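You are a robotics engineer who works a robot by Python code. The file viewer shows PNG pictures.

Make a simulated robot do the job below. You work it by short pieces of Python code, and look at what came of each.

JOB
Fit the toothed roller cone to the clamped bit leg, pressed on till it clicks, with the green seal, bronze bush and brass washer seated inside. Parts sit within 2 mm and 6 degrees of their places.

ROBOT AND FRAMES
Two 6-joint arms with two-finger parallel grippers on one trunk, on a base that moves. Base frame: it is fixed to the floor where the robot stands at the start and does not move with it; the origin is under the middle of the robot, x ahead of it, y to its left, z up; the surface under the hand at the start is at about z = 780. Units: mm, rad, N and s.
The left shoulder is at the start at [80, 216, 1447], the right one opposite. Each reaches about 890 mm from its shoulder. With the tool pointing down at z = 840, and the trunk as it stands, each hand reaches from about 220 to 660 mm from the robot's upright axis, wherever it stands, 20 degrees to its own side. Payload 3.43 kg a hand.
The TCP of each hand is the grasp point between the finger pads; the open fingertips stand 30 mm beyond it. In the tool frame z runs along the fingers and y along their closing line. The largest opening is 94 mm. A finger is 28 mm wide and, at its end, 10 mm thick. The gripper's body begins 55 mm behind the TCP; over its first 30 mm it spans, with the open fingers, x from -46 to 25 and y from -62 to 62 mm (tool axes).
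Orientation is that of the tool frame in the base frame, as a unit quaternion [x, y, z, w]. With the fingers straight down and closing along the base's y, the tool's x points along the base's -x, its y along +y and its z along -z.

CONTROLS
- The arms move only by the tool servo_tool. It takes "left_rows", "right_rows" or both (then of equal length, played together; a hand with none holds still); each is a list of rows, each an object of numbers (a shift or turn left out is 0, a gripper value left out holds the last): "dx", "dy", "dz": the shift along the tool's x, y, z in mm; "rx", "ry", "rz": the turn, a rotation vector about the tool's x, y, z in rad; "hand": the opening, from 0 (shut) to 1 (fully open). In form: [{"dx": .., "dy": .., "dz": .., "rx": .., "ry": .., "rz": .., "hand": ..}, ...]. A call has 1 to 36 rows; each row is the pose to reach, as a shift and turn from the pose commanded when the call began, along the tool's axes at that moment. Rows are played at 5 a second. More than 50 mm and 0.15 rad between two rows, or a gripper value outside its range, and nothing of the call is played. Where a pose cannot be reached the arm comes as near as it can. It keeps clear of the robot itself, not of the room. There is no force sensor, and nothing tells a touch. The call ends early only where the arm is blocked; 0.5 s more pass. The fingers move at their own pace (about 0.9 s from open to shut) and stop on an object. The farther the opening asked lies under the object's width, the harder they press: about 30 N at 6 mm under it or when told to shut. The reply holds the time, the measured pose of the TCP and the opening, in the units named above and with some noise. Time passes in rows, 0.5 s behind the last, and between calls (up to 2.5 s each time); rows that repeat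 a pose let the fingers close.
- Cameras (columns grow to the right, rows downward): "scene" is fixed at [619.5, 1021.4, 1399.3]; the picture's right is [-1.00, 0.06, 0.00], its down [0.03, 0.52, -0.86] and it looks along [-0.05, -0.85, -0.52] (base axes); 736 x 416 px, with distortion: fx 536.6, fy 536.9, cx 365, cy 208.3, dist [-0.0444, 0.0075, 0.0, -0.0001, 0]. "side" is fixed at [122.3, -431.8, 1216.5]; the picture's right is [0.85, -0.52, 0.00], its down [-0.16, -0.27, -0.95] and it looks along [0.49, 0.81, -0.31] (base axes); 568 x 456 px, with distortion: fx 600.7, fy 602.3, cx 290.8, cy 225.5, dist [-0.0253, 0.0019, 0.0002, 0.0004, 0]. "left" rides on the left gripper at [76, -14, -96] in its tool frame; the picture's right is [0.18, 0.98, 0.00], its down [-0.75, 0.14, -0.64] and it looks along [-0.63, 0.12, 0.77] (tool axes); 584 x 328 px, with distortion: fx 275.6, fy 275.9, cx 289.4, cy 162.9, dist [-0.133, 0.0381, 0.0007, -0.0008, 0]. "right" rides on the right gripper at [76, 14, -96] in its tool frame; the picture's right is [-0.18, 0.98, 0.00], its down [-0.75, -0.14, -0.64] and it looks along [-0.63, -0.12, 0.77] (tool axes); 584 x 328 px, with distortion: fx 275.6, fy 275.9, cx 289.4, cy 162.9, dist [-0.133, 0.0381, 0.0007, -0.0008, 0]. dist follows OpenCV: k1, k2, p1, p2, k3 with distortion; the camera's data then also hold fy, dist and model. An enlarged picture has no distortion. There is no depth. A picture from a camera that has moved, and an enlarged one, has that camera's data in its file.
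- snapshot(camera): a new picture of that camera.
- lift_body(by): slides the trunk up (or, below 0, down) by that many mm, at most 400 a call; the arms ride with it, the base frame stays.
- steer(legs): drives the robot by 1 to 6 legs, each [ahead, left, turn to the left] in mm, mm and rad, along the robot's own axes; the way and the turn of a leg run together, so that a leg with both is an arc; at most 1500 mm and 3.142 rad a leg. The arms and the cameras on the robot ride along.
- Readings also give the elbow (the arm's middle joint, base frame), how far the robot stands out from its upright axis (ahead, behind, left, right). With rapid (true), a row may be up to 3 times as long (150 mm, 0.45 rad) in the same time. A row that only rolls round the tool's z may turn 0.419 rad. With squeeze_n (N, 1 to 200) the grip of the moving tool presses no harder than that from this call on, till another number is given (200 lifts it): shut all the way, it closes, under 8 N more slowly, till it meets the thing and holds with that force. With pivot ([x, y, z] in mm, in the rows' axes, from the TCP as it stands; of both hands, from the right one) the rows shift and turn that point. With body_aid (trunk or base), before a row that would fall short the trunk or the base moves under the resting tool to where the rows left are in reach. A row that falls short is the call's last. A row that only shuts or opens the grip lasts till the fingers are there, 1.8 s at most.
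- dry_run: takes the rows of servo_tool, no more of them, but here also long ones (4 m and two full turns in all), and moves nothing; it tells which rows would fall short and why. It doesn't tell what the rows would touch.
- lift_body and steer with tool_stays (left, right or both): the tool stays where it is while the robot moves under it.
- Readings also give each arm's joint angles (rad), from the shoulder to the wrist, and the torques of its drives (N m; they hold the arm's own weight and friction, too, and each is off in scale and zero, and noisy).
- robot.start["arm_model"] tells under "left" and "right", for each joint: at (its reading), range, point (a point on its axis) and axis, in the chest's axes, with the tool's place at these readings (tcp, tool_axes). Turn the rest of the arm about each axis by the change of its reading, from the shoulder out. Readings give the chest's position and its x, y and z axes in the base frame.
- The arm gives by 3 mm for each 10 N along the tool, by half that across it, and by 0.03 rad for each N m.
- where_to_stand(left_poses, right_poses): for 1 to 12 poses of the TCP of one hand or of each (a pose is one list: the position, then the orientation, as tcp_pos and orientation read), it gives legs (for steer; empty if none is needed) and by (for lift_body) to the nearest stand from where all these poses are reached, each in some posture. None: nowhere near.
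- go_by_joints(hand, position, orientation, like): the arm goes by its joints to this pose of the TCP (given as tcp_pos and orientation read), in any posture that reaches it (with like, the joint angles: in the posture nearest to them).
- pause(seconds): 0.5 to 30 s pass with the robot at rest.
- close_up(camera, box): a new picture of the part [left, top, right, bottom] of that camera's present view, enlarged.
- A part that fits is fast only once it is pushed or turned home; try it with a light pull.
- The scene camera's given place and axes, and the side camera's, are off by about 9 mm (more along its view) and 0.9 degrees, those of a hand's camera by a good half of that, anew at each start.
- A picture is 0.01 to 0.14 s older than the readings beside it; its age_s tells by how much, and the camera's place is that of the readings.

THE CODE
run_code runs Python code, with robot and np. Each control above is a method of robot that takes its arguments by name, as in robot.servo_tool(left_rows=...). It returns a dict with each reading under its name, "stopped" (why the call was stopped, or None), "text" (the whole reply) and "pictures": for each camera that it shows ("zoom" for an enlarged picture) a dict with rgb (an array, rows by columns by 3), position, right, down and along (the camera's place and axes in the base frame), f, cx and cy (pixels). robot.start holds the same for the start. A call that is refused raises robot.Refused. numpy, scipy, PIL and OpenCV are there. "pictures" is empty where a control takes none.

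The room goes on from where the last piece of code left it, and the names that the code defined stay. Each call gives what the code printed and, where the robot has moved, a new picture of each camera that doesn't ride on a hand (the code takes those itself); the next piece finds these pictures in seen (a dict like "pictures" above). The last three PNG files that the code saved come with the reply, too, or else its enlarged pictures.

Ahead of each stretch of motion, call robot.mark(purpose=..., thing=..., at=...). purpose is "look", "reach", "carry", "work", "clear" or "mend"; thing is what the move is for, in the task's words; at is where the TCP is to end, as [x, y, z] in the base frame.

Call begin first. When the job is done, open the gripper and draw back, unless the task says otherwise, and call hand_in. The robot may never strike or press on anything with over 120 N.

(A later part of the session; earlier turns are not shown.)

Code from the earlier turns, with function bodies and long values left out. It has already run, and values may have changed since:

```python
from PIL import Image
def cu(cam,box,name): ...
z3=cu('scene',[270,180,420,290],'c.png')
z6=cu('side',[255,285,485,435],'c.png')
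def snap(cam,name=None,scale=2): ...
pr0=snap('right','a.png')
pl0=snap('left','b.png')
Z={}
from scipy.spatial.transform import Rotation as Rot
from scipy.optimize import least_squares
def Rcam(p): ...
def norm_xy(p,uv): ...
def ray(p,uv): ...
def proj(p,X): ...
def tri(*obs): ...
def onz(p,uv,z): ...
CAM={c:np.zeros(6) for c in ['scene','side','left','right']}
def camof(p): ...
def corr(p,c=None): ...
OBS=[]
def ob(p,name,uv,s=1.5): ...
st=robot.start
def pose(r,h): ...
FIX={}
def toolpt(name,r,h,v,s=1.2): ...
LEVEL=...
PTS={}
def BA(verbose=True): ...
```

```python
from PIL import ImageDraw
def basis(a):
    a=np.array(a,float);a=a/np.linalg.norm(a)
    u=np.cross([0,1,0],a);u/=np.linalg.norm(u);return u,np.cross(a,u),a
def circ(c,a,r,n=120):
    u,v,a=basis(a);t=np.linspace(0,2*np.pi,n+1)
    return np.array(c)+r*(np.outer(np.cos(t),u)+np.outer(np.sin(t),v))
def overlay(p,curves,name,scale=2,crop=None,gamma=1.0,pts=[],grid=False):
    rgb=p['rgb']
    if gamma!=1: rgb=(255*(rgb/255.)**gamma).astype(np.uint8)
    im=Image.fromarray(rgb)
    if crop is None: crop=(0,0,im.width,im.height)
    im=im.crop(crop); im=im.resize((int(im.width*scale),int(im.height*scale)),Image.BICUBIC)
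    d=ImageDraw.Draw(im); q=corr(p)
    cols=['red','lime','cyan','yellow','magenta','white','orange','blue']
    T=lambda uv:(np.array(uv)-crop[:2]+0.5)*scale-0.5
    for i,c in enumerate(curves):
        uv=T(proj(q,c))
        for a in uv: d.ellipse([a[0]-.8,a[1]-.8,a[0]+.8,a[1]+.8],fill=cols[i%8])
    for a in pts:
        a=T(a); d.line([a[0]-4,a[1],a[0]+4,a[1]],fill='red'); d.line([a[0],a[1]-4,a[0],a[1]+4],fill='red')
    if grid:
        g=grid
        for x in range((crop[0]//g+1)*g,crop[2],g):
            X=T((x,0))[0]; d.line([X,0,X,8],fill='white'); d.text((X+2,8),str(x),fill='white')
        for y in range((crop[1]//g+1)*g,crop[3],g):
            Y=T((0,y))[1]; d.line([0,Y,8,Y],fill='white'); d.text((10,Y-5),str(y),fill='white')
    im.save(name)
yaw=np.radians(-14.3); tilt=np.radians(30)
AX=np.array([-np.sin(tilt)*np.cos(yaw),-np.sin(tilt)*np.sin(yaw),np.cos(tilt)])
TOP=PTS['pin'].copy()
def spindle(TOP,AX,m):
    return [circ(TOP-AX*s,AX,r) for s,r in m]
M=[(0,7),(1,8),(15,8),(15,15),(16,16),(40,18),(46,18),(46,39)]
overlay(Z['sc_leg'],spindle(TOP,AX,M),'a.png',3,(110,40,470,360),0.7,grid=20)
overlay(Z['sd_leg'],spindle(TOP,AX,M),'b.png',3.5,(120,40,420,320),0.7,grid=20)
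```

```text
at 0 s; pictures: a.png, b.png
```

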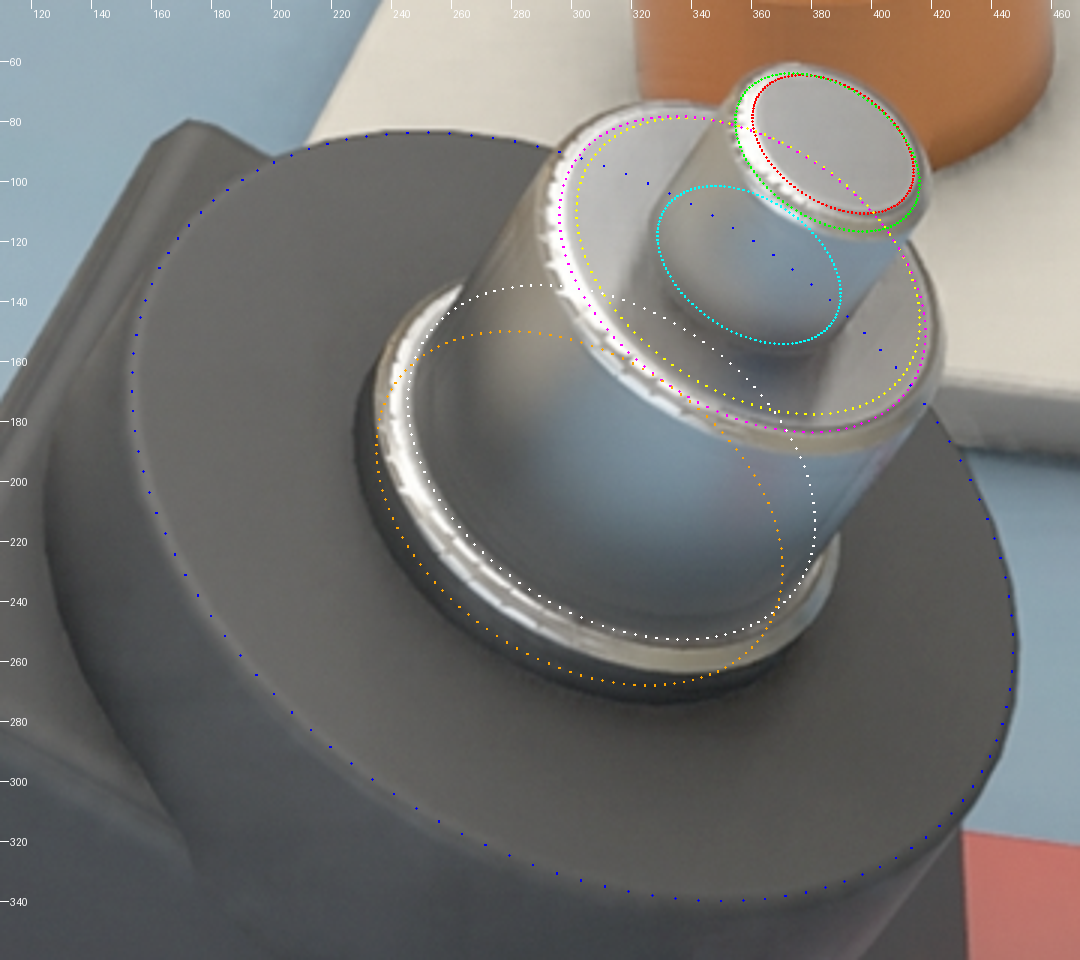

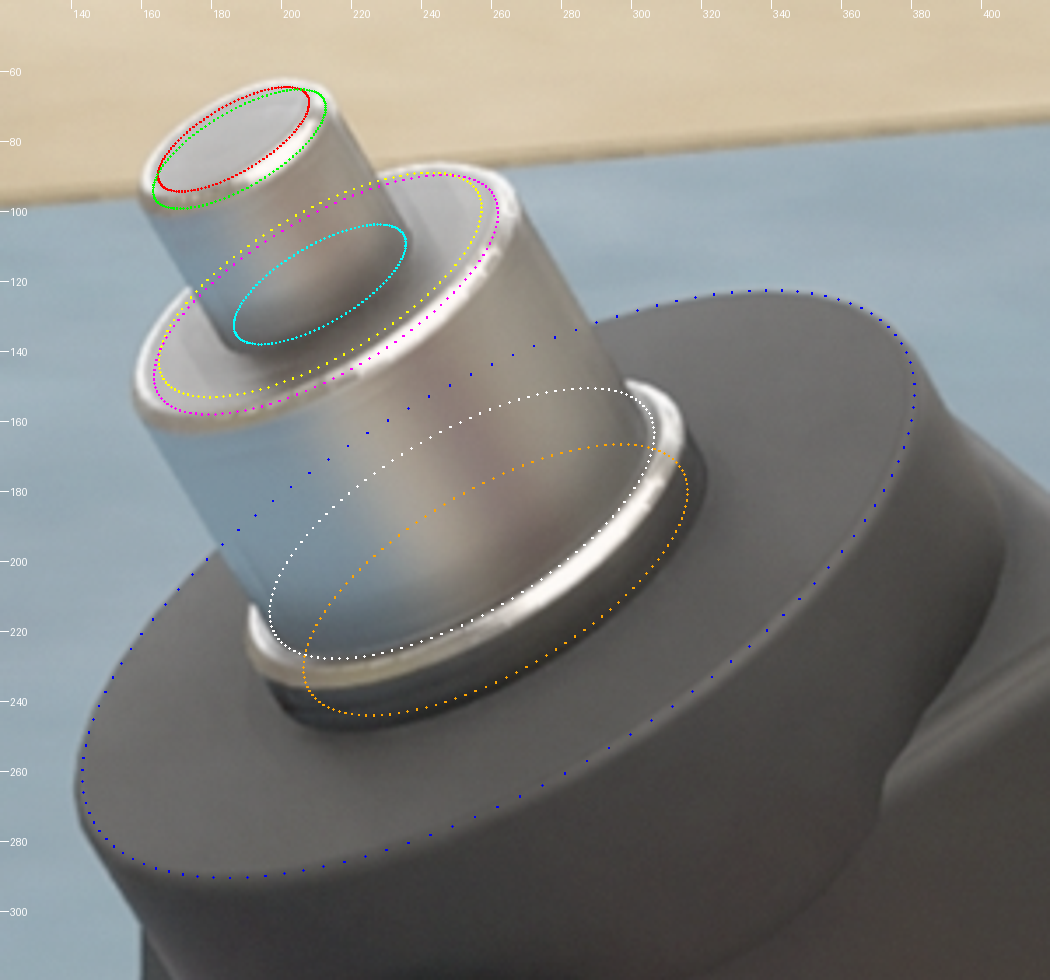

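```python
UP=np.array([0,0,1.])
def side_by_side(names,out):
    ims=[Image.open(n) for n in names]; W=sum(i.width for i in ims); H=max(i.height for i in ims)
    o=Image.new('RGB',(W,H)); x=0
    for i in ims: o.paste(i,(x,0)); x+=i.width
    o.save(out)
c=PTS['seal']; cs=[circ(c,UP,20.5),circ(c,UP,24.5),circ(c+[0,0,2],UP,22.5),circ(c-[0,0,2],UP,22.5)]
overlay(Z['sc_seal'],cs,'/tmp/1.png',3.5,(285,225,490,365));overlay(Z['sd_seal'],cs,'/tmp/2.png',3.2,(160,100,390,245));side_by_side(['/tmp/1.png','/tmp/2.png'],'a.png')
c=PTS['washer']; cs=[circ(c,UP,9.5),circ(c,UP,17),circ(c-[0,0,3],UP,17)]
overlay(Z['sc_seal'],cs,'/tmp/1.png',5,(390,55,525,155));overlay(Z['sd_wash'],cs,'/tmp/2.png',3.7,(120,125,315,255));side_by_side(['/tmp/1.png','/tmp/2.png'],'b.png')
Z['sc_bush']=cu('scene',[270,190,392,259],'/tmp/0.png')
Z['sc_bush']['cam']='scene'
c=PTS['bush']; cs=[circ(c,UP,18),circ(c,UP,21.5),circ(c-[0,0,25],UP,21.5)]
overlay(Z['sc_bush'],cs,'/tmp/1.png',3.7,(120,250,300,416));overlay(Z['sd_cone'],cs,'/tmp/2.png',3.5,(100,15,300,190));side_by_side(['/tmp/1.png','/tmp/2.png'],'c.png')
```

```text
/tmp/0.png (416, 736, 3) {'position': array([ 619.5, 1021.4, 1399.3]), 'right': array([-0.998,  0.057,  0.   ]), 'down': array([ 0.029,  0.516, -0.856]), 'along': array([-0.049, -0.855, -0.517]), 'f': 3229.4, 'cx': 572.9, 'cy': 110.3, 'age_s': 0.077}
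at 0 s; pictures: 1.png, 2.png, c.png
```

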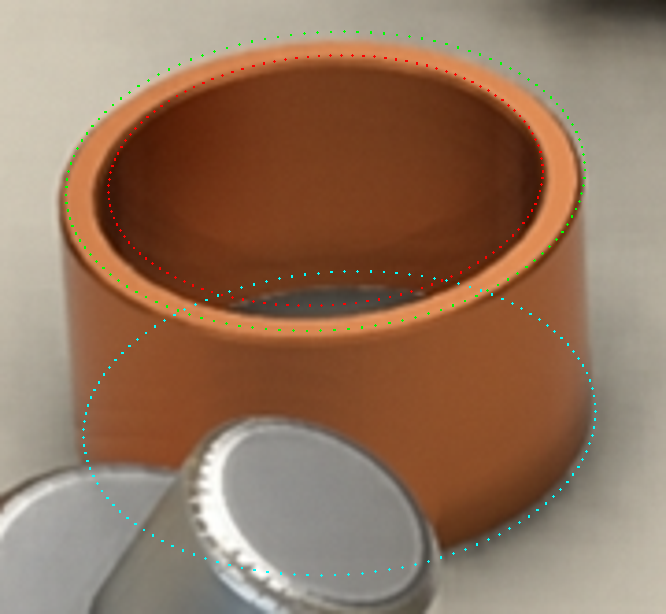

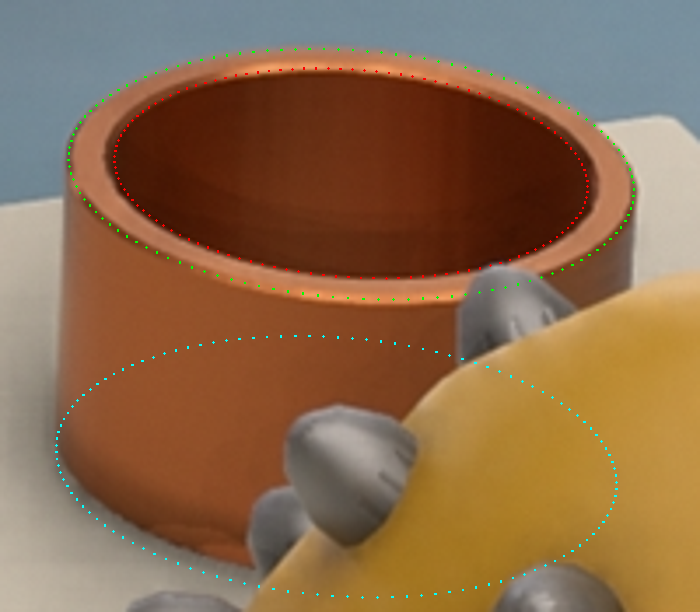

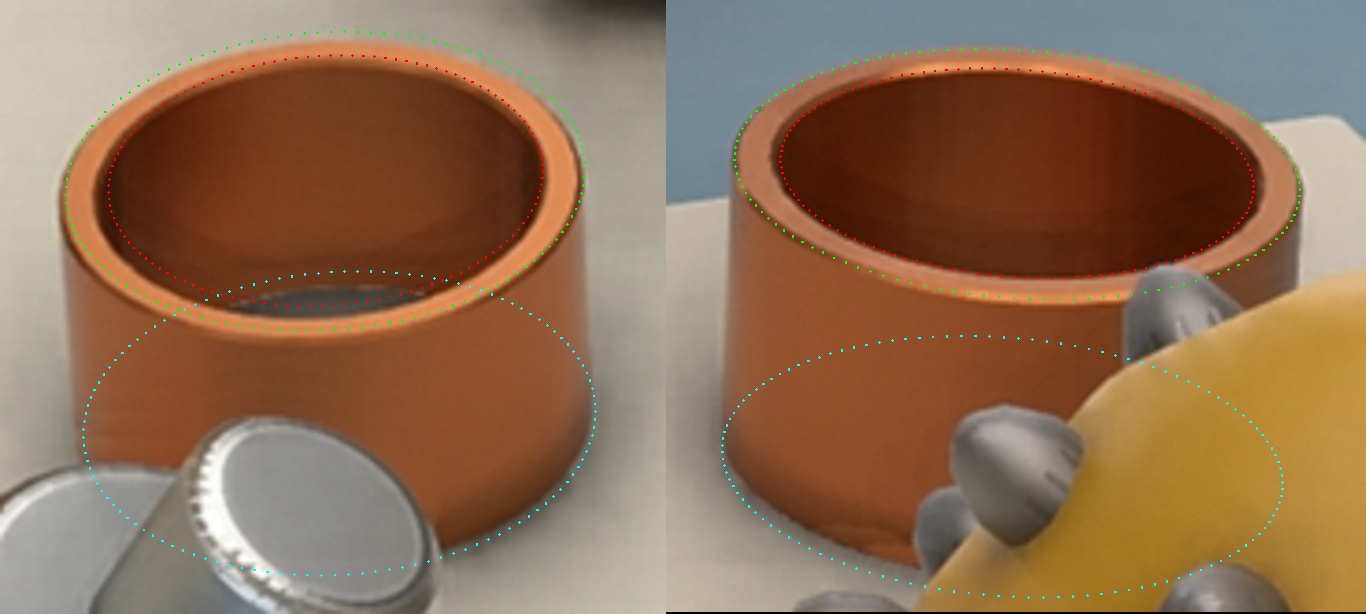

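View /workdir/runs/start0/a.png

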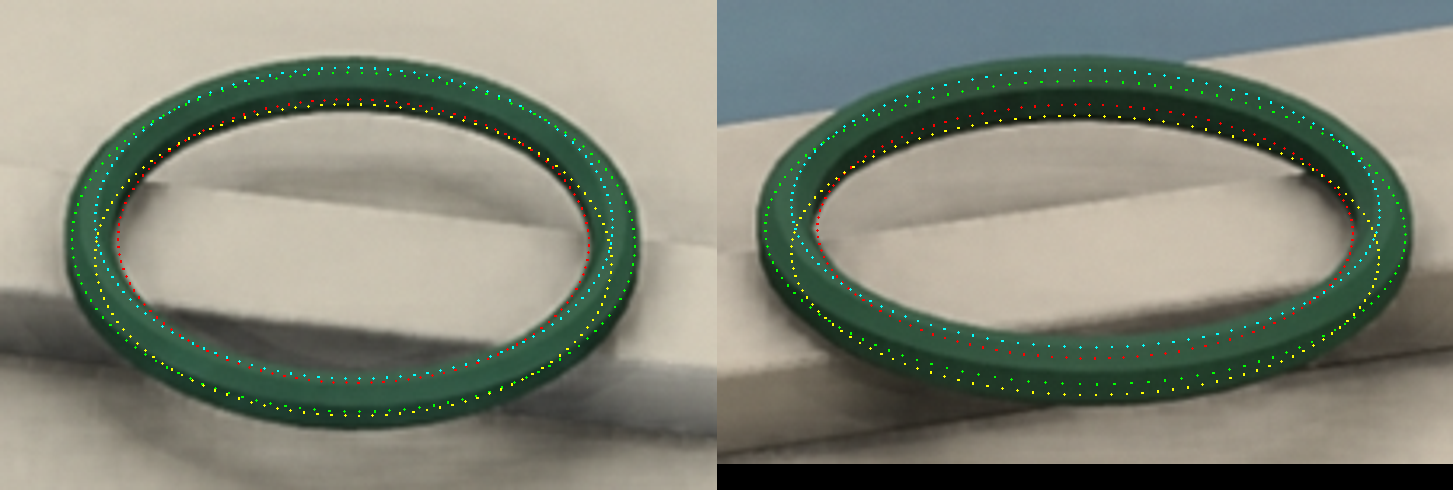

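View /workdir/runs/start0/b.png

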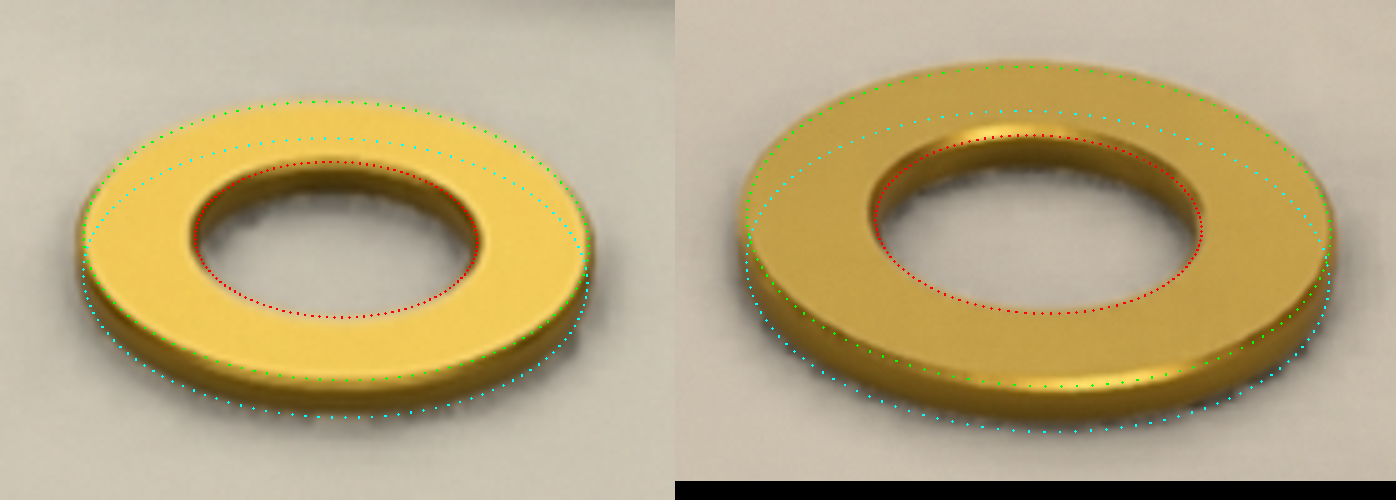

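```python
Z['sc_cone']=cu('scene',[266,180,388,249],'/tmp/0.png');Z['sc_cone']['cam']='scene'
cc=np.array([612,108,789.])
X,_=tri((corr(Z['sc_cone']),(367,200)),(corr(Z['sd_cone']),(298,300)));print(X,_)
cc[:2]=X[:2]
cs=[circ(cc+[0,0,h],UP,r) for h,r in [(0,36),(10,39),(20,38),(30,35),(40,28),(50,20),(60,10)]]
overlay(Z['sc_cone'],cs,'a.png',3,(200,50,540,350),grid=20);overlay(Z['sd_cone'],cs,'b.png',2.4,(80,70,520,440),grid=20)
overlay(Z['r_tray'],cs,'c.png',4,(140,0,400,140),grid=20)
```

```text
/tmp/0.png (416, 736, 3) {'position': array([ 619.5, 1021.4, 1399.3]), 'right': array([-0.998,  0.057,  0.   ]), 'down': array([ 0.029,  0.516, -0.856]), 'along': array([-0.049, -0.855, -0.517]), 'f': 3229.4, 'cx': 596.9, 'cy': 170.5, 'age_s': 0.077}
[608.979 103.765 805.467] [2.58, 2.58]
at 0 s; pictures: a.png, b.png, c.png
```

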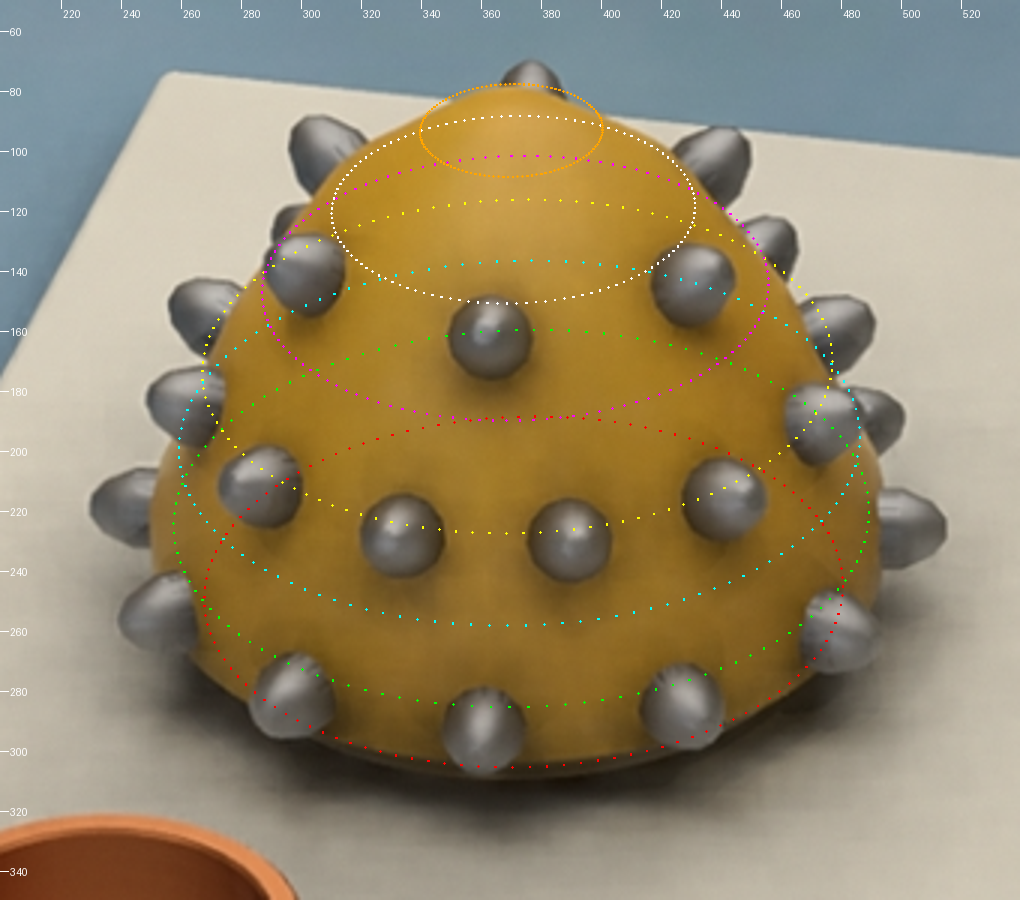

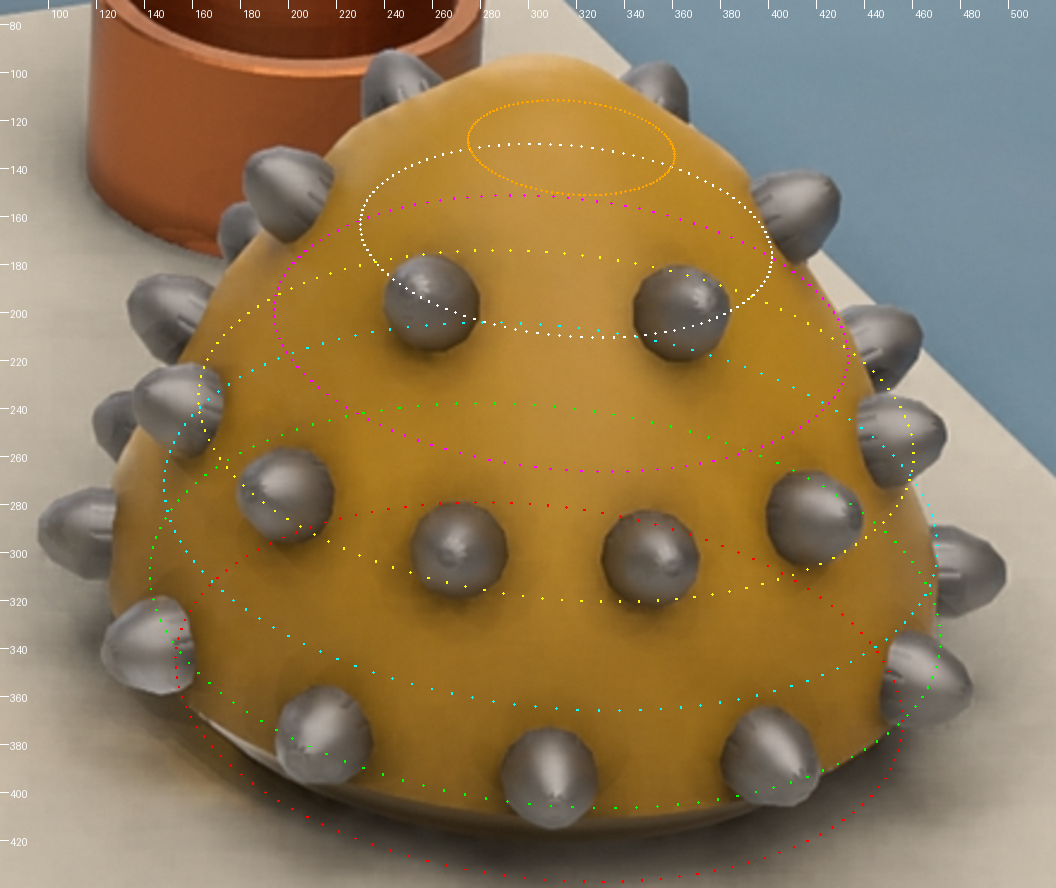

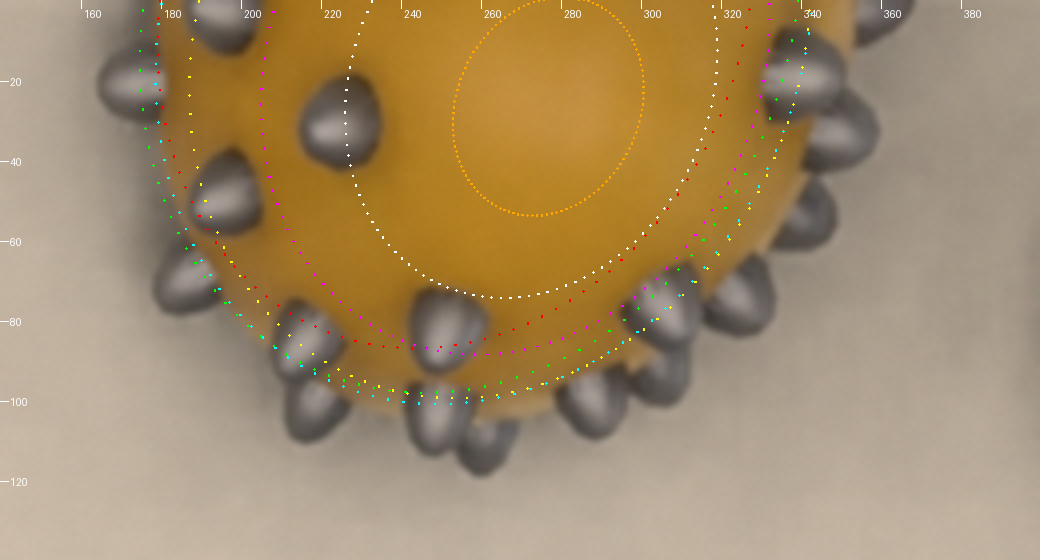

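```python
TT={'sc_cone':[[(229.5,218),(239.5,258),(515,226),(501,189),(361,296),(431,289),(293,286)],[(256,150),(248.5,183),(332,229),(391,230),(491,156),(282,210),(445,216)],[(298,93),(362,159),(448,96),(377,70),(294,135),(436,139)]],
'sd_cone':[[(96,292),(122.5,341),(310,400),(485,356),(499,309),(118,247)],[(133,195),(135,239),(269,300),(356,305),(433,287),(474,251),(464,209),(193,275)],[(233,96),(183,143),(254,190),(372,196),(429,149),(363,99)]],
'r_tray':[[(164,20.5),(179,75),(213,109),(260,118)],[(188,54),(211,90),(247,113),(291,108),(331,80),(359,34)],[(218,33),(250,86),(312,82),(347,18)]]}
def teeth(c,n,ph,r,h):
    t=ph+np.arange(n)*2*np.pi/n
    return np.c_[c[0]+r*np.cos(t),c[1]+r*np.sin(t),np.full(n,789+h)]
best={}
for row,(ns,r0,h0) in enumerate([((11,12,13),48,12),((12,13,14),42,30),((6,7,8),31,50)]):
    out=[]
    for n in ns:
        for ph in np.linspace(0,2*np.pi/n,6,endpoint=False):
            def f(x):
                r=[]
                for k in TT:
                    uv=proj(corr(Z[k]),teeth(x[:2],n,x[2],x[3],x[4]))
                    for a in TT[k][row]:
                        d=uv-a; r+=list(d[np.argmin((d**2).sum(1))])
                return np.array(r)
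            s=least_squares(f,[609,106,ph,r0,h0],loss='soft_l1',f_scale=2)
            out.append((s.cost,n,s.x,np.sqrt(np.mean(s.fun**2))))
    out.sort(key=lambda a:a[0]); best[row]=out[0]; print(row,out[0],np.degrees(out[0][2][2])%(360/out[0][1]))
```

```text
0 (np.float64(69.9753383509811), 12, array([609.345, 107.986,  -0.104,  48.081,  13.06 ]), np.float64(2.5954734295218644)) 24.049646893298345
1 (np.float64(85.87499593617531), 12, array([609.639, 107.968,   0.678,  40.293,  33.88 ]), np.float64(2.6114804005526566)) 8.85784076517352
2 (np.float64(66.54396109147183), 6, array([609.45 , 108.112,   5.658,  28.138,  54.365]), np.float64(2.634526370644705)) 24.17417669767633
at 0 s; pictures: none, as the robot has not moved
```

```python
cc=np.array([609.45,108.0,789.])
cs=[teeth(cc,best[r][1],*best[r][2][2:]) for r in range(3)]
cs+=[circ(cc+[0,0,h],UP,r) for h,r in [(4,39),(10,41),(30,35),(56,20),(68,6)]]
for k,nm,sc,cr in [('sc_cone','a.png',3,(200,50,540,350)),('sd_cone','b.png',2.4,(80,70,520,440))]:
    overlay(Z[k],cs,nm,sc,cr,pts=[u for c in cs[:3] for u in proj(corr(Z[k]),c)])
def Rtool(z,y):
    z=np.array(z,float);z/=np.linalg.norm(z);y=np.array(y,float);y=y-z*(y@z);y/=np.linalg.norm(y)
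    return np.c_[np.cross(y,z),y,z]
def ydir(deg): return np.array([-np.sin(np.radians(deg)),np.cos(np.radians(deg)),0])
def P7(t,R): return [float(v) for v in list(t)+list(Rot.from_matrix(R).as_quat())]
Rdn=Rtool([0,0,-1],ydir(-14.3)); Rsp=Rtool(-AX,ydir(-14.3))
poses=[P7([545,233,826],Rdn),P7([654,202,825],Rdn),P7([512,118,819],Rdn),P7([609,108,838],Rdn),P7(TOP-AX*15,Rsp),P7(TOP+AX*70,Rsp),P7([654,202,960],Rdn),P7([512,118,960],Rdn)]
print(robot.where_to_stand(left_poses=poses)['text'])
print(robot.where_to_stand(right_poses=poses)['text'])
```

```text
legs: [[75.0, 150.0, 0.0], [0.0, 0.0, -0.524]]
by: 0.0
legs: [[225.0, 375.0, 0.0]]
by: 0.0
at 0 s; pictures: scene, side, a.png, b.png
```

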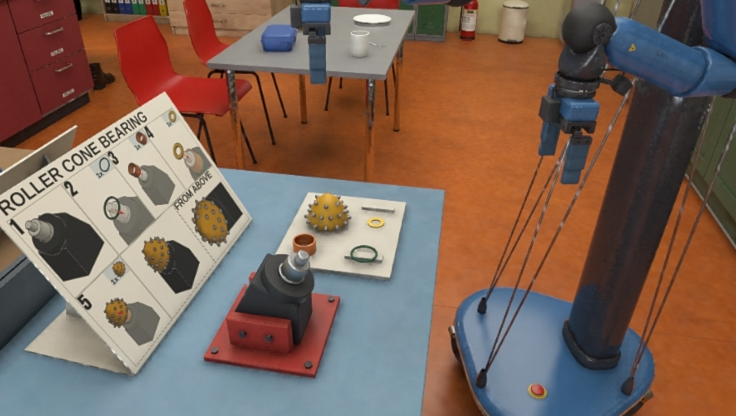

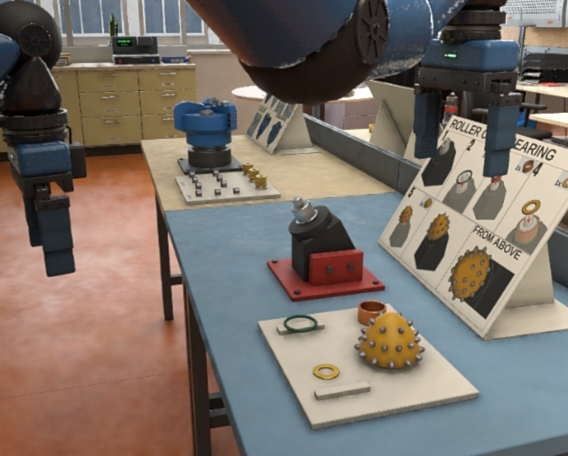

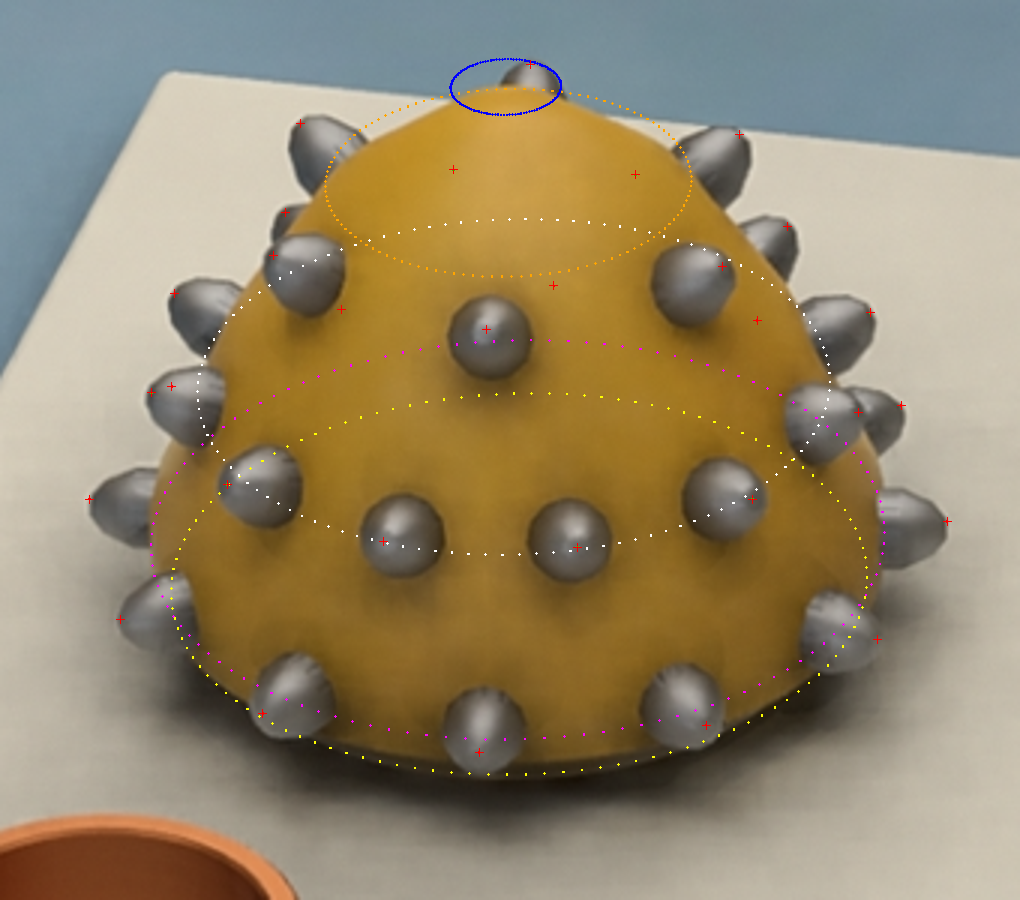

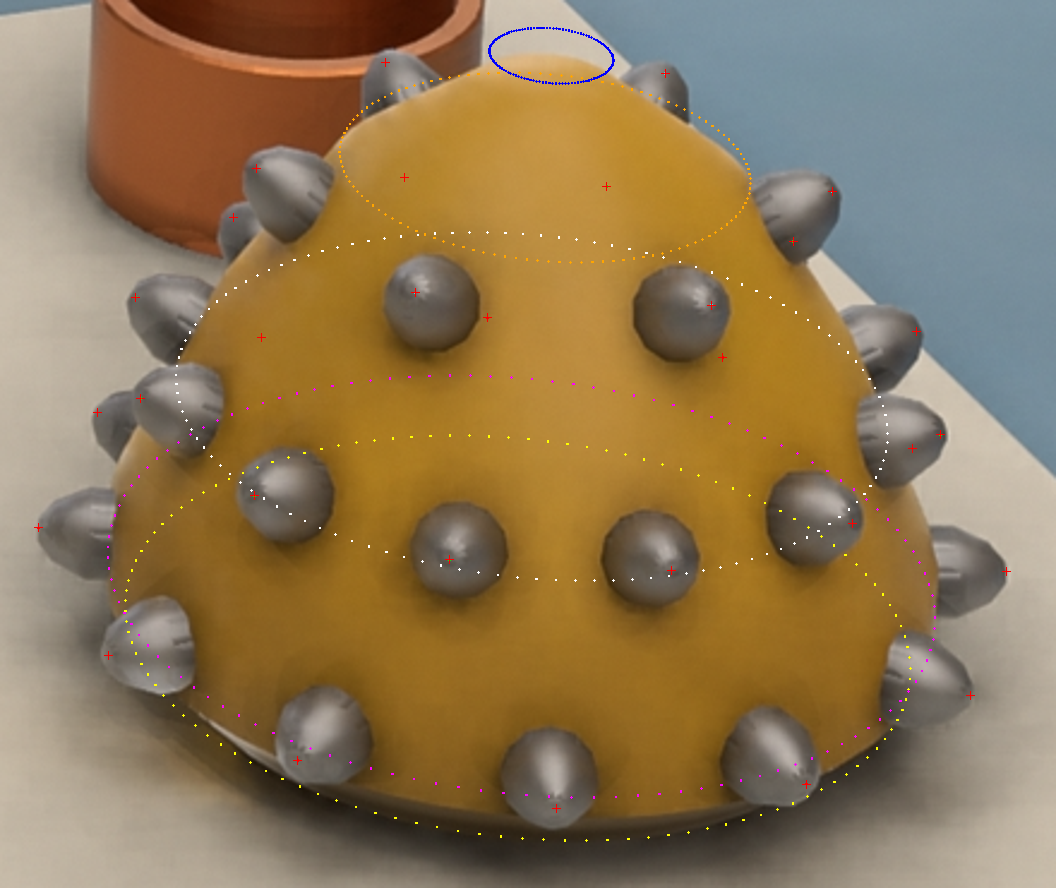

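```python
AM=robot.start['arm_model']
def fk(h,q,allpts=False):
    m=AM[h];R=np.eye(3);t=np.zeros(3);pts=[]
    for i in range(7):
        a=np.array(m['axis'][i]);p=np.array(m['point'][i]);pts.append(R@p+t)
        if np.linalg.norm(a)<.5: continue
        Ri=Rot.from_rotvec(a/np.linalg.norm(a)*(q[i]-m['at'][i])).as_matrix()
        t=t+R@(p-Ri@p);R=R@Ri
    T=R@np.array(m['tcp'])+t; RR=R@np.array(m['tool_axes']).T
    return (T,RR,pts) if allpts else (T,RR)
def ik(h,t,R,stand,q0=None):
    x,y,hd,z=stand;Rb=Rot.from_euler('z',hd).as_matrix()
    tl=Rb.T@(np.array(t)-[x,y,z]);Rl=Rb.T@R
    idx=[0,1,3,4,5,6];rg=np.array(AM[h]['range'])[idx]
    q0=np.array([0,.3,0,1.3,0,-1.5,0] if q0 is None else q0,float)
    def f(v):
        q=np.zeros(7);q[idx]=v;T,RR=fk(h,q)
        return np.r_[T-tl,200*Rot.from_matrix(RR@Rl.T).as_rotvec()]
    s=least_squares(f,np.clip(q0[idx],rg[:,0]+1e-3,rg[:,1]-1e-3),bounds=(rg[:,0],rg[:,1]))
    q=np.zeros(7);q[idx]=s.x;return q,np.linalg.norm(s.fun)
Rc=Rtool([0,0,-1],ydir(-6))
tests={'seal':([545,233,826],Rdn),'bush':([654,202,825],Rdn),'wash':([512,118,819],Rdn),'cone':([609,108,838],Rc),'sp0':(TOP-AX*16,Rsp),'sp1':(TOP+AX*70,Rsp),'hi1':([640,260,980],Rdn),'hi2':([512,118,900],Rdn),'hi3':([600,330,1020],Rdn)}
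for stand in [(75,150,-.524,1447),(40,120,-.5,1447),(30,100,-.45,1400),(0,0,-.45,1380)]:
    print(stand)
    Rb=Rot.from_euler('z',stand[2]).as_matrix()
    print(' right tcp',Rb@[618,25,0]+[stand[0],stand[1],0],'elbow',Rb@[340,-99,0]+[stand[0],stand[1],0],'left tcp',Rb@[214,236,0]+[stand[0],stand[1],0])
    for k,(t,R) in tests.items():
        q,e=ik('left',t,R,stand);print('  ',k,q.round(2),round(e,1))
sc=corr(robot.start['pictures']['scene'])
for z in (200,250,300): print(z,onz(sc,(455,320),z),onz(sc,(480,292),z),onz(sc,(480,400),z),onz(sc,(593,352),z))
pl=corr({**pl0,'cam':'left'});print('leg',onz(pl,(218,17),0),onz(pl,(412,112),0))
```

```text
(75, 150, -0.524, 1447)
 right tcp [ 622.588 -137.569    0.   ] elbow [ 319.846 -105.835    0.   ] left tcp [378.368 247.26    0.   ]
   seal [ 0.31 -0.14  0.    1.67 -0.   -1.52 -0.04] 0.0
   bush [ 0.29  0.18  0.    1.3  -0.   -1.48 -0.02] 0.0
   wash [-0.08 -0.1   0.    1.6   0.   -1.5   0.35] 0.0
   cone [ 0.04  0.14  0.    1.38  0.   -1.53  0.38] 0.0
   sp0 [ 0.95 -0.07  0.    1.8   0.33 -1.32 -0.69] 0.0
   sp1 [ 1.04 -0.13  0.    2.1   0.35 -1.57 -0.69] 0.0
   hi1 [ 0.43  0.13  0.    1.85 -0.   -1.98 -0.16] 0.0
   hi2 [-0.08 -0.11  0.    1.87  0.   -1.76  0.35] 0.0
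   hi3 [ 0.62  0.01  0.    2.09 -0.   -2.01 -0.34] 21.4
(40, 120, -0.5, 1447)
 right tcp [ 594.332 -154.345    0.   ] elbow [ 290.915 -129.885    0.   ] left tcp [340.947 224.512   0.   ]
   seal [ 0.39 -0.05  0.    1.57 -0.   -1.52 -0.14] 0.0
   bush [ 0.34  0.28  0.    1.15 -0.   -1.44 -0.09] 0.0
   wash [ 0.03 -0.04  0.    1.54  0.   -1.5   0.22] 0.0
   cone [ 0.11  0.21  0.    1.29  0.   -1.5   0.29] 0.0
   sp0 [ 0.94  0.05  0.    1.66  0.34 -1.32 -0.71] 0.0
   sp1 [ 1.02 -0.    0.    1.96  0.36 -1.57 -0.7 ] 0.0
   hi1 [ 0.47  0.23  0.    1.72 -0.   -1.95 -0.22] 0.0
   hi2 [ 0.03 -0.06  0.    1.81  0.   -1.75  0.22] 0.0
   hi3 [ 0.65  0.13  0.    1.95 -0.   -2.01 -0.4 ] 17.5
(30, 100, -0.45, 1400)
 right tcp [ 597.35  -146.298    0.   ] elbow [ 293.09  -137.033    0.   ] left tcp [325.348 219.423   0.   ]
   seal [ 0.37 -0.02  0.    1.68 -0.   -1.67 -0.17] 0.0
   bush [ 0.33  0.31  0.    1.27 -0.   -1.57 -0.12] 0.0
   wash [ 0.03 -0.03  0.    1.67  0.   -1.65  0.17] 0.0
   cone [ 0.1   0.24  0.    1.41  0.   -1.64  0.25] 0.0
   sp0 [ 0.9   0.12  0.    1.73  0.33 -1.44 -0.67] 0.0
   sp1 [ 0.98  0.1   0.    2.    0.36 -1.7  -0.66] 0.0
   hi1 [ 0.45  0.29  0.    1.76 -0.   -2.01 -0.25] 11.7
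   hi2 [ 0.03 -0.01  0.    1.91  0.   -1.9   0.17] 0.0
   hi3 [ 0.62  0.18  0.    2.   -0.   -2.01 -0.42] 40.7
(0, 0, -0.45, 1380)
 right tcp [ 567.35  -246.298    0.   ] elbow [ 263.09  -237.033    0.   ] left tcp [295.348 119.423   0.   ]
   seal [ 0.64  0.08  0.    1.63 -0.   -1.71 -0.44] 0.0
   bush [ 0.54  0.39  0.    1.21 -0.   -1.6  -0.34] 0.0
   wash [ 0.33 -0.02  0.    1.73 -0.   -1.71 -0.13] 0.0
   cone [ 0.33  0.25  0.    1.45 -0.   -1.7   0.01] 0.0
   sp0 [ 1.06  0.35  0.    1.48  0.39 -1.48 -0.83] 0.0
   sp1 [ 1.14  0.33  0.    1.75  0.42 -1.74 -0.79] 0.0
   hi1 [ 0.66  0.42  0.    1.63 -0.   -2.01 -0.46] 11.8
   hi2 [ 0.33  0.01  0.    1.95 -0.   -1.96 -0.13] 0.0
   hi3 [ 0.82  0.36  0.    1.81 -0.   -2.01 -0.62] 39.8
200 [ 217.198 -199.344  200.   ] [ 103.473 -326.178  200.   ] [215.646 107.264 200.   ] [-166.356  -36.833  200.   ]
250 [ 233.715 -148.147  250.   ] [ 124.761 -269.659  250.   ] [232.228 145.598 250.   ] [-133.748    7.547  250.   ]
300 [250.232 -96.949 300.   ] [ 146.049 -213.141  300.   ] [248.81  183.933 300.   ] [-101.14    51.926  300.   ]
leg [395.305  -8.071   0.   ] [636.584 881.979   0.   ]
at 0 s; pictures: none, as the robot has not moved
```

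```python
robot.mark(purpose='reach',thing='green seal',at=[345,222,999])
r=robot.steer(legs=[[25,122,-0.5]])
print(r['text'])
def meas(n=6,h='left'):
    ts=[];qs=[];os=[]
    for i in range(n):
        r=robot.snapshot(camera='side')
        ts.append(r[h+'_tcp_pos']);qs.append(r[h+'_orientation']);os.append(r[h+'_opening'])
    ts=np.array(ts);RR=Rot.from_quat(qs);m=RR.mean()
    meas.sd=(ts.std(0),(RR*m.inv()).as_rotvec().std(0));meas.last=r
    return ts.mean(0),m.as_matrix(),float(np.mean(os))
```

```text
clock: 2.0
left_tcp_pos: [354.9, 212.7, 999.7]
left_orientation: [0.251, 0.968, -0.001, 0.001]
left_opening: 93.7
left_joint angles: [0.152, -0.602, 0.0, 2.534, 0.0, -1.93, -0.154]
left_joint torques: [-0.1, -2.65, -0.22, 7.99, -0.03, 0.06, 0.08]
left_elbow: [64.6, 321.6, 1128.1]
right_tcp_pos: [607.1, -168.8, 1100.1]
right_orientation: [0.251, 0.968, 0.001, 0.001]
right_opening: 94.2
right_joint angles: [-0.421, 0.787, 0.0, 1.176, 0.0, -1.965, 0.421]
right_joint torques: [-1.49, 29.46, -0.1, 6.37, 0.07, 0.01, -0.39]
right_elbow: [302.8, -141.3, 1218.7]
trunk travel left (down, up): [-778.0, 62.0]
robot x, y, heading: [55.8, 112.4, -0.507]
stands out: [670.0, 388.0, 357.0, 376.0]
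chest position: [52.7, 110.8, 1447.5]
chest axes: [[0.8738, -0.4862, 0.0], [0.4862, 0.8738, 0.0011], [-0.0006, -0.001, 1.0]]
at 2 s; pictures: scene, side
```

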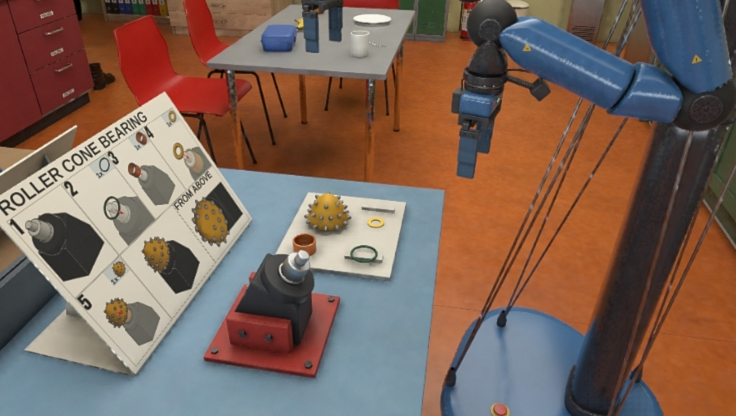

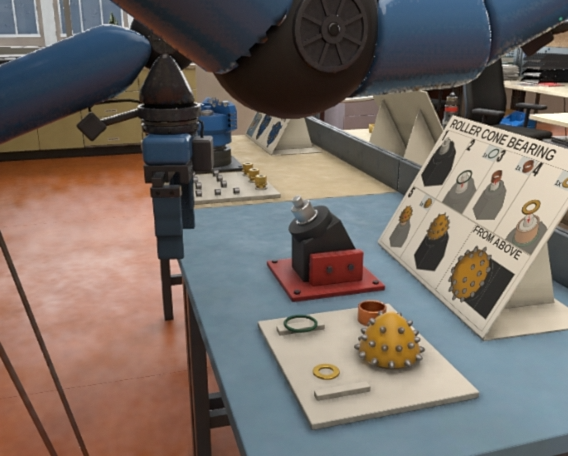

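```python
t,R,o=meas(10);print(t,Rot.from_matrix(R).as_quat(),o,meas.sd,meas.last['clock'])
def cu(cam,box,name=None):
    r=robot.close_up(camera=cam,box=[float(b) for b in box])
    p=r['pictures']['zoom'];p['cam']=cam;p['r']={k:v for k,v in r.items() if k not in('pictures','text')}
    if name: Image.fromarray(p['rgb']).save(name)
    return p
def snap(cam,name=None,scale=2):
    r=robot.snapshot(camera=cam)
    p=r['pictures'][cam];p['cam']=cam;p['r']={k:v for k,v in r.items() if k not in('pictures','text')}
    if name:
        im=Image.fromarray(p['rgb']); im=im.resize((im.width*scale,im.height*scale),Image.LANCZOS); im.save(name)
    return p
S1=(t,R,o)
Z['sc_lf1']=cu('scene',[410,115,532,184],'a.png')
Z['sd_lf1']=cu('side',[130,195,224,270],'b.png')
pl1=snap('left','c.png')
print(pl1['position'],pl1['right'],pl1['r']['left_tcp_pos'])
```

```text
Traceback (most recent call last):
  File "code19", line 2, in <module>
    t,R,o=meas(10);print(t,Rot.from_matrix(R).as_quat(),o,meas.sd,meas.last['clock'])
          ~~~~^^^^
  File "code18", line 9, in meas
    ts.append(r[h+'_tcp_pos']);qs.append(r[h+'_orientation']);os.append(r[h+'_opening'])
              ~^^^^^^^^^^^^^^
KeyError: 'left_tcp_pos'
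at 2 s; pictures: none, as the robot has not moved
```

```python
S1r=r
for i in range(3):
    q=robot.snapshot(camera='left');p=q['pictures']['left'];print(q.keys(),q['text'],p['position'],p['right'].tolist(),p['age_s'])
q=robot.dry_run(left_rows=[{'dz':10}]);print(q)
```

```text
dict_keys(['stopped', 'text', 'taken', 'pictures']) taken [ 281.3  237.5 1096.2] [0.3186, 0.9479, 0.0] 0.047
dict_keys(['stopped', 'text', 'taken', 'pictures']) taken [ 281.3  237.5 1096.2] [0.3186, 0.9479, 0.0] 0.047
dict_keys(['stopped', 'text', 'taken', 'pictures']) taken [ 281.3  237.5 1096.2] [0.3186, 0.9479, 0.0] 0.047
{'stopped': None, 'text': 'every row is in reach', 'every row is in reach': '', 'pictures': {}}
at 2 s; pictures: scene, side
```

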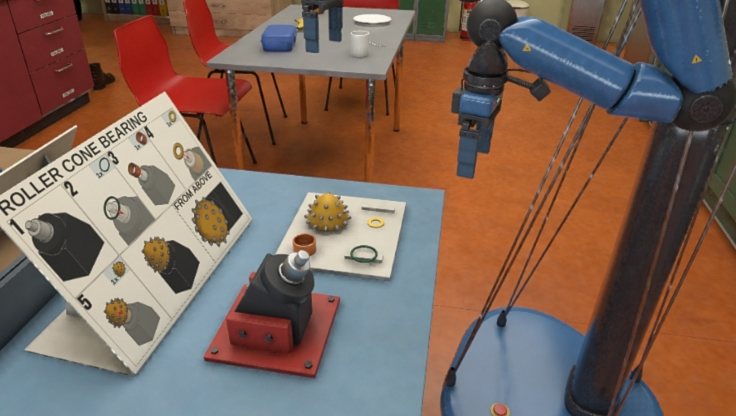

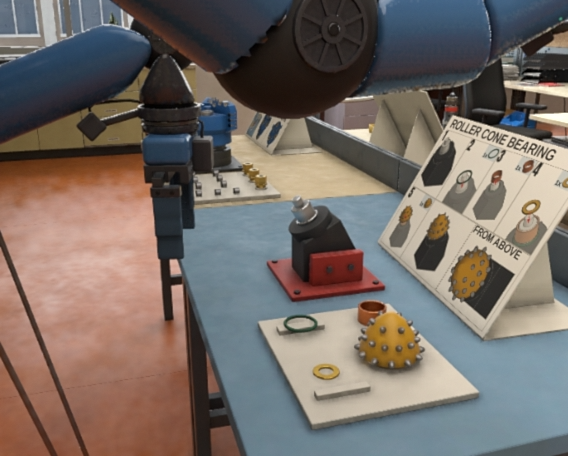

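```python
def cu(cam,box,name=None):
    r=robot.close_up(camera=cam,box=[float(b) for b in box])
    p=r['pictures']['zoom'];p['cam']=cam
    if name: Image.fromarray(p['rgb']).save(name)
    return p
def snap(cam,name=None,scale=2):
    r=robot.snapshot(camera=cam)
    p=r['pictures'][cam];p['cam']=cam
    if name:
        im=Image.fromarray(p['rgb']); im=im.resize((im.width*scale,im.height*scale),Image.LANCZOS); im.save(name)
    return p
Z['sc_lf1']=cu('scene',[410,115,532,184],'a.png')
Z['sd_lf1']=cu('side',[130,195,224,270],'b.png')
pl1=snap('left','c.png');pr1=snap('right')
for rr,p,h in [(st,pl0,'left'),(S1r,pl1,'left'),(st,pr0,'right'),(S1r,pr1,'right')]:
    t,R=pose(rr,h);print(h,R.T@(p['position']-t),Rot.from_matrix(R.T@Rcam(p)).as_rotvec().round(4).tolist())
```

```text
left [ 77.175 -15.749 -97.123] [-0.5831, -0.4804, 1.3265]
left [ 76.142 -14.227 -96.666] [-0.5815, -0.4811, 1.3278]
right [ 75.208  14.308 -95.879] [-0.5059, -0.6044, 1.6788]
right [ 75.841  13.826 -95.475] [-0.5029, -0.6079, 1.6767]
at 2 s; pictures: a.png, b.png, c.png
```

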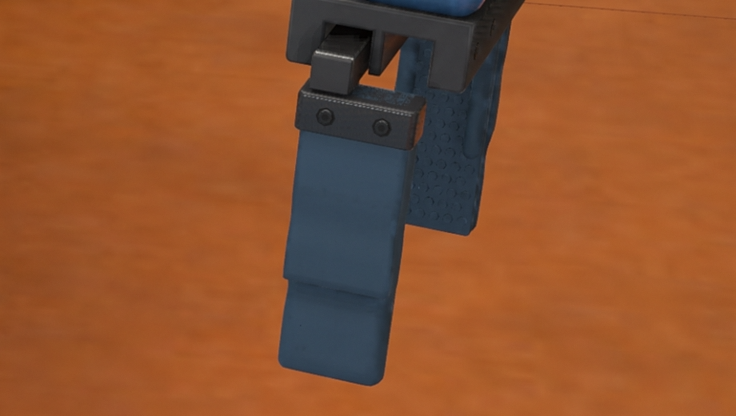

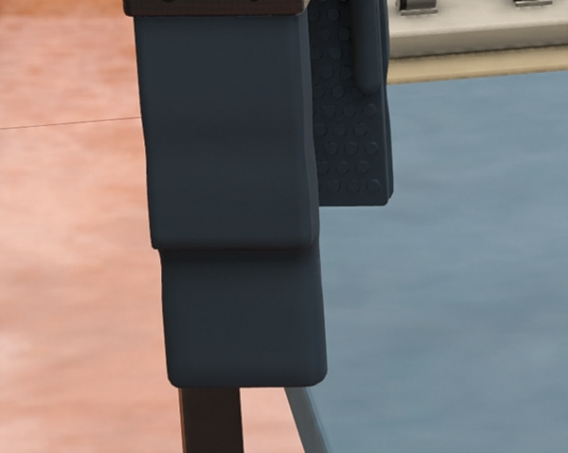

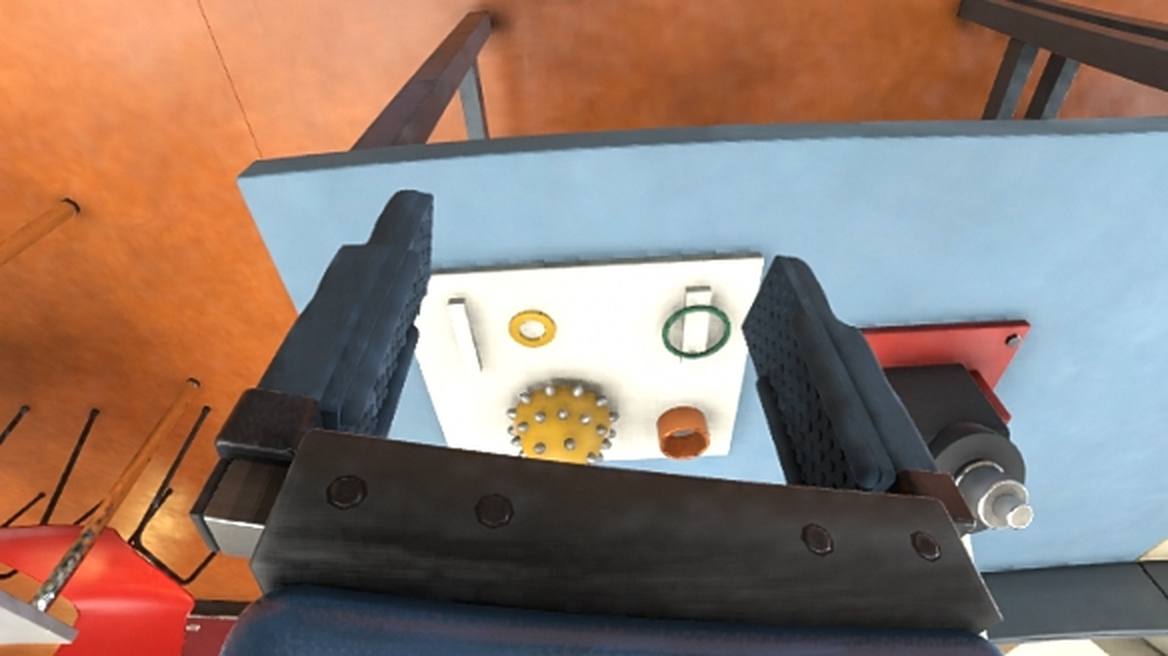

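```python
Z['l1_a']=cu('left',[300,120,410,235],'a.png')
Z['l1_b']=cu('left',[205,125,315,190],'b.png')
Z['l1_c']=cu('left',[450,150,550,275],'c.png')
for k in ['l1_a','l1_b','l1_c']:
    overlay(Z[k],[circ(PTS['seal'],UP,22.7),circ(PTS['washer'],UP,17.3),circ(PTS['bush'],UP,21.5)]+spindle(TOP,AX,[(0,8),(15,16.5),(46,39)]),k[-1]+'.png',2,grid=20,pts=proj(corr(Z[k]),[PTS[n] for n in ['t_mp','t_pp','b_mp','bar_mm','bar_mp','t_mm']]))
```

```text
at 2 s; pictures: a.png, b.png, c.png
```

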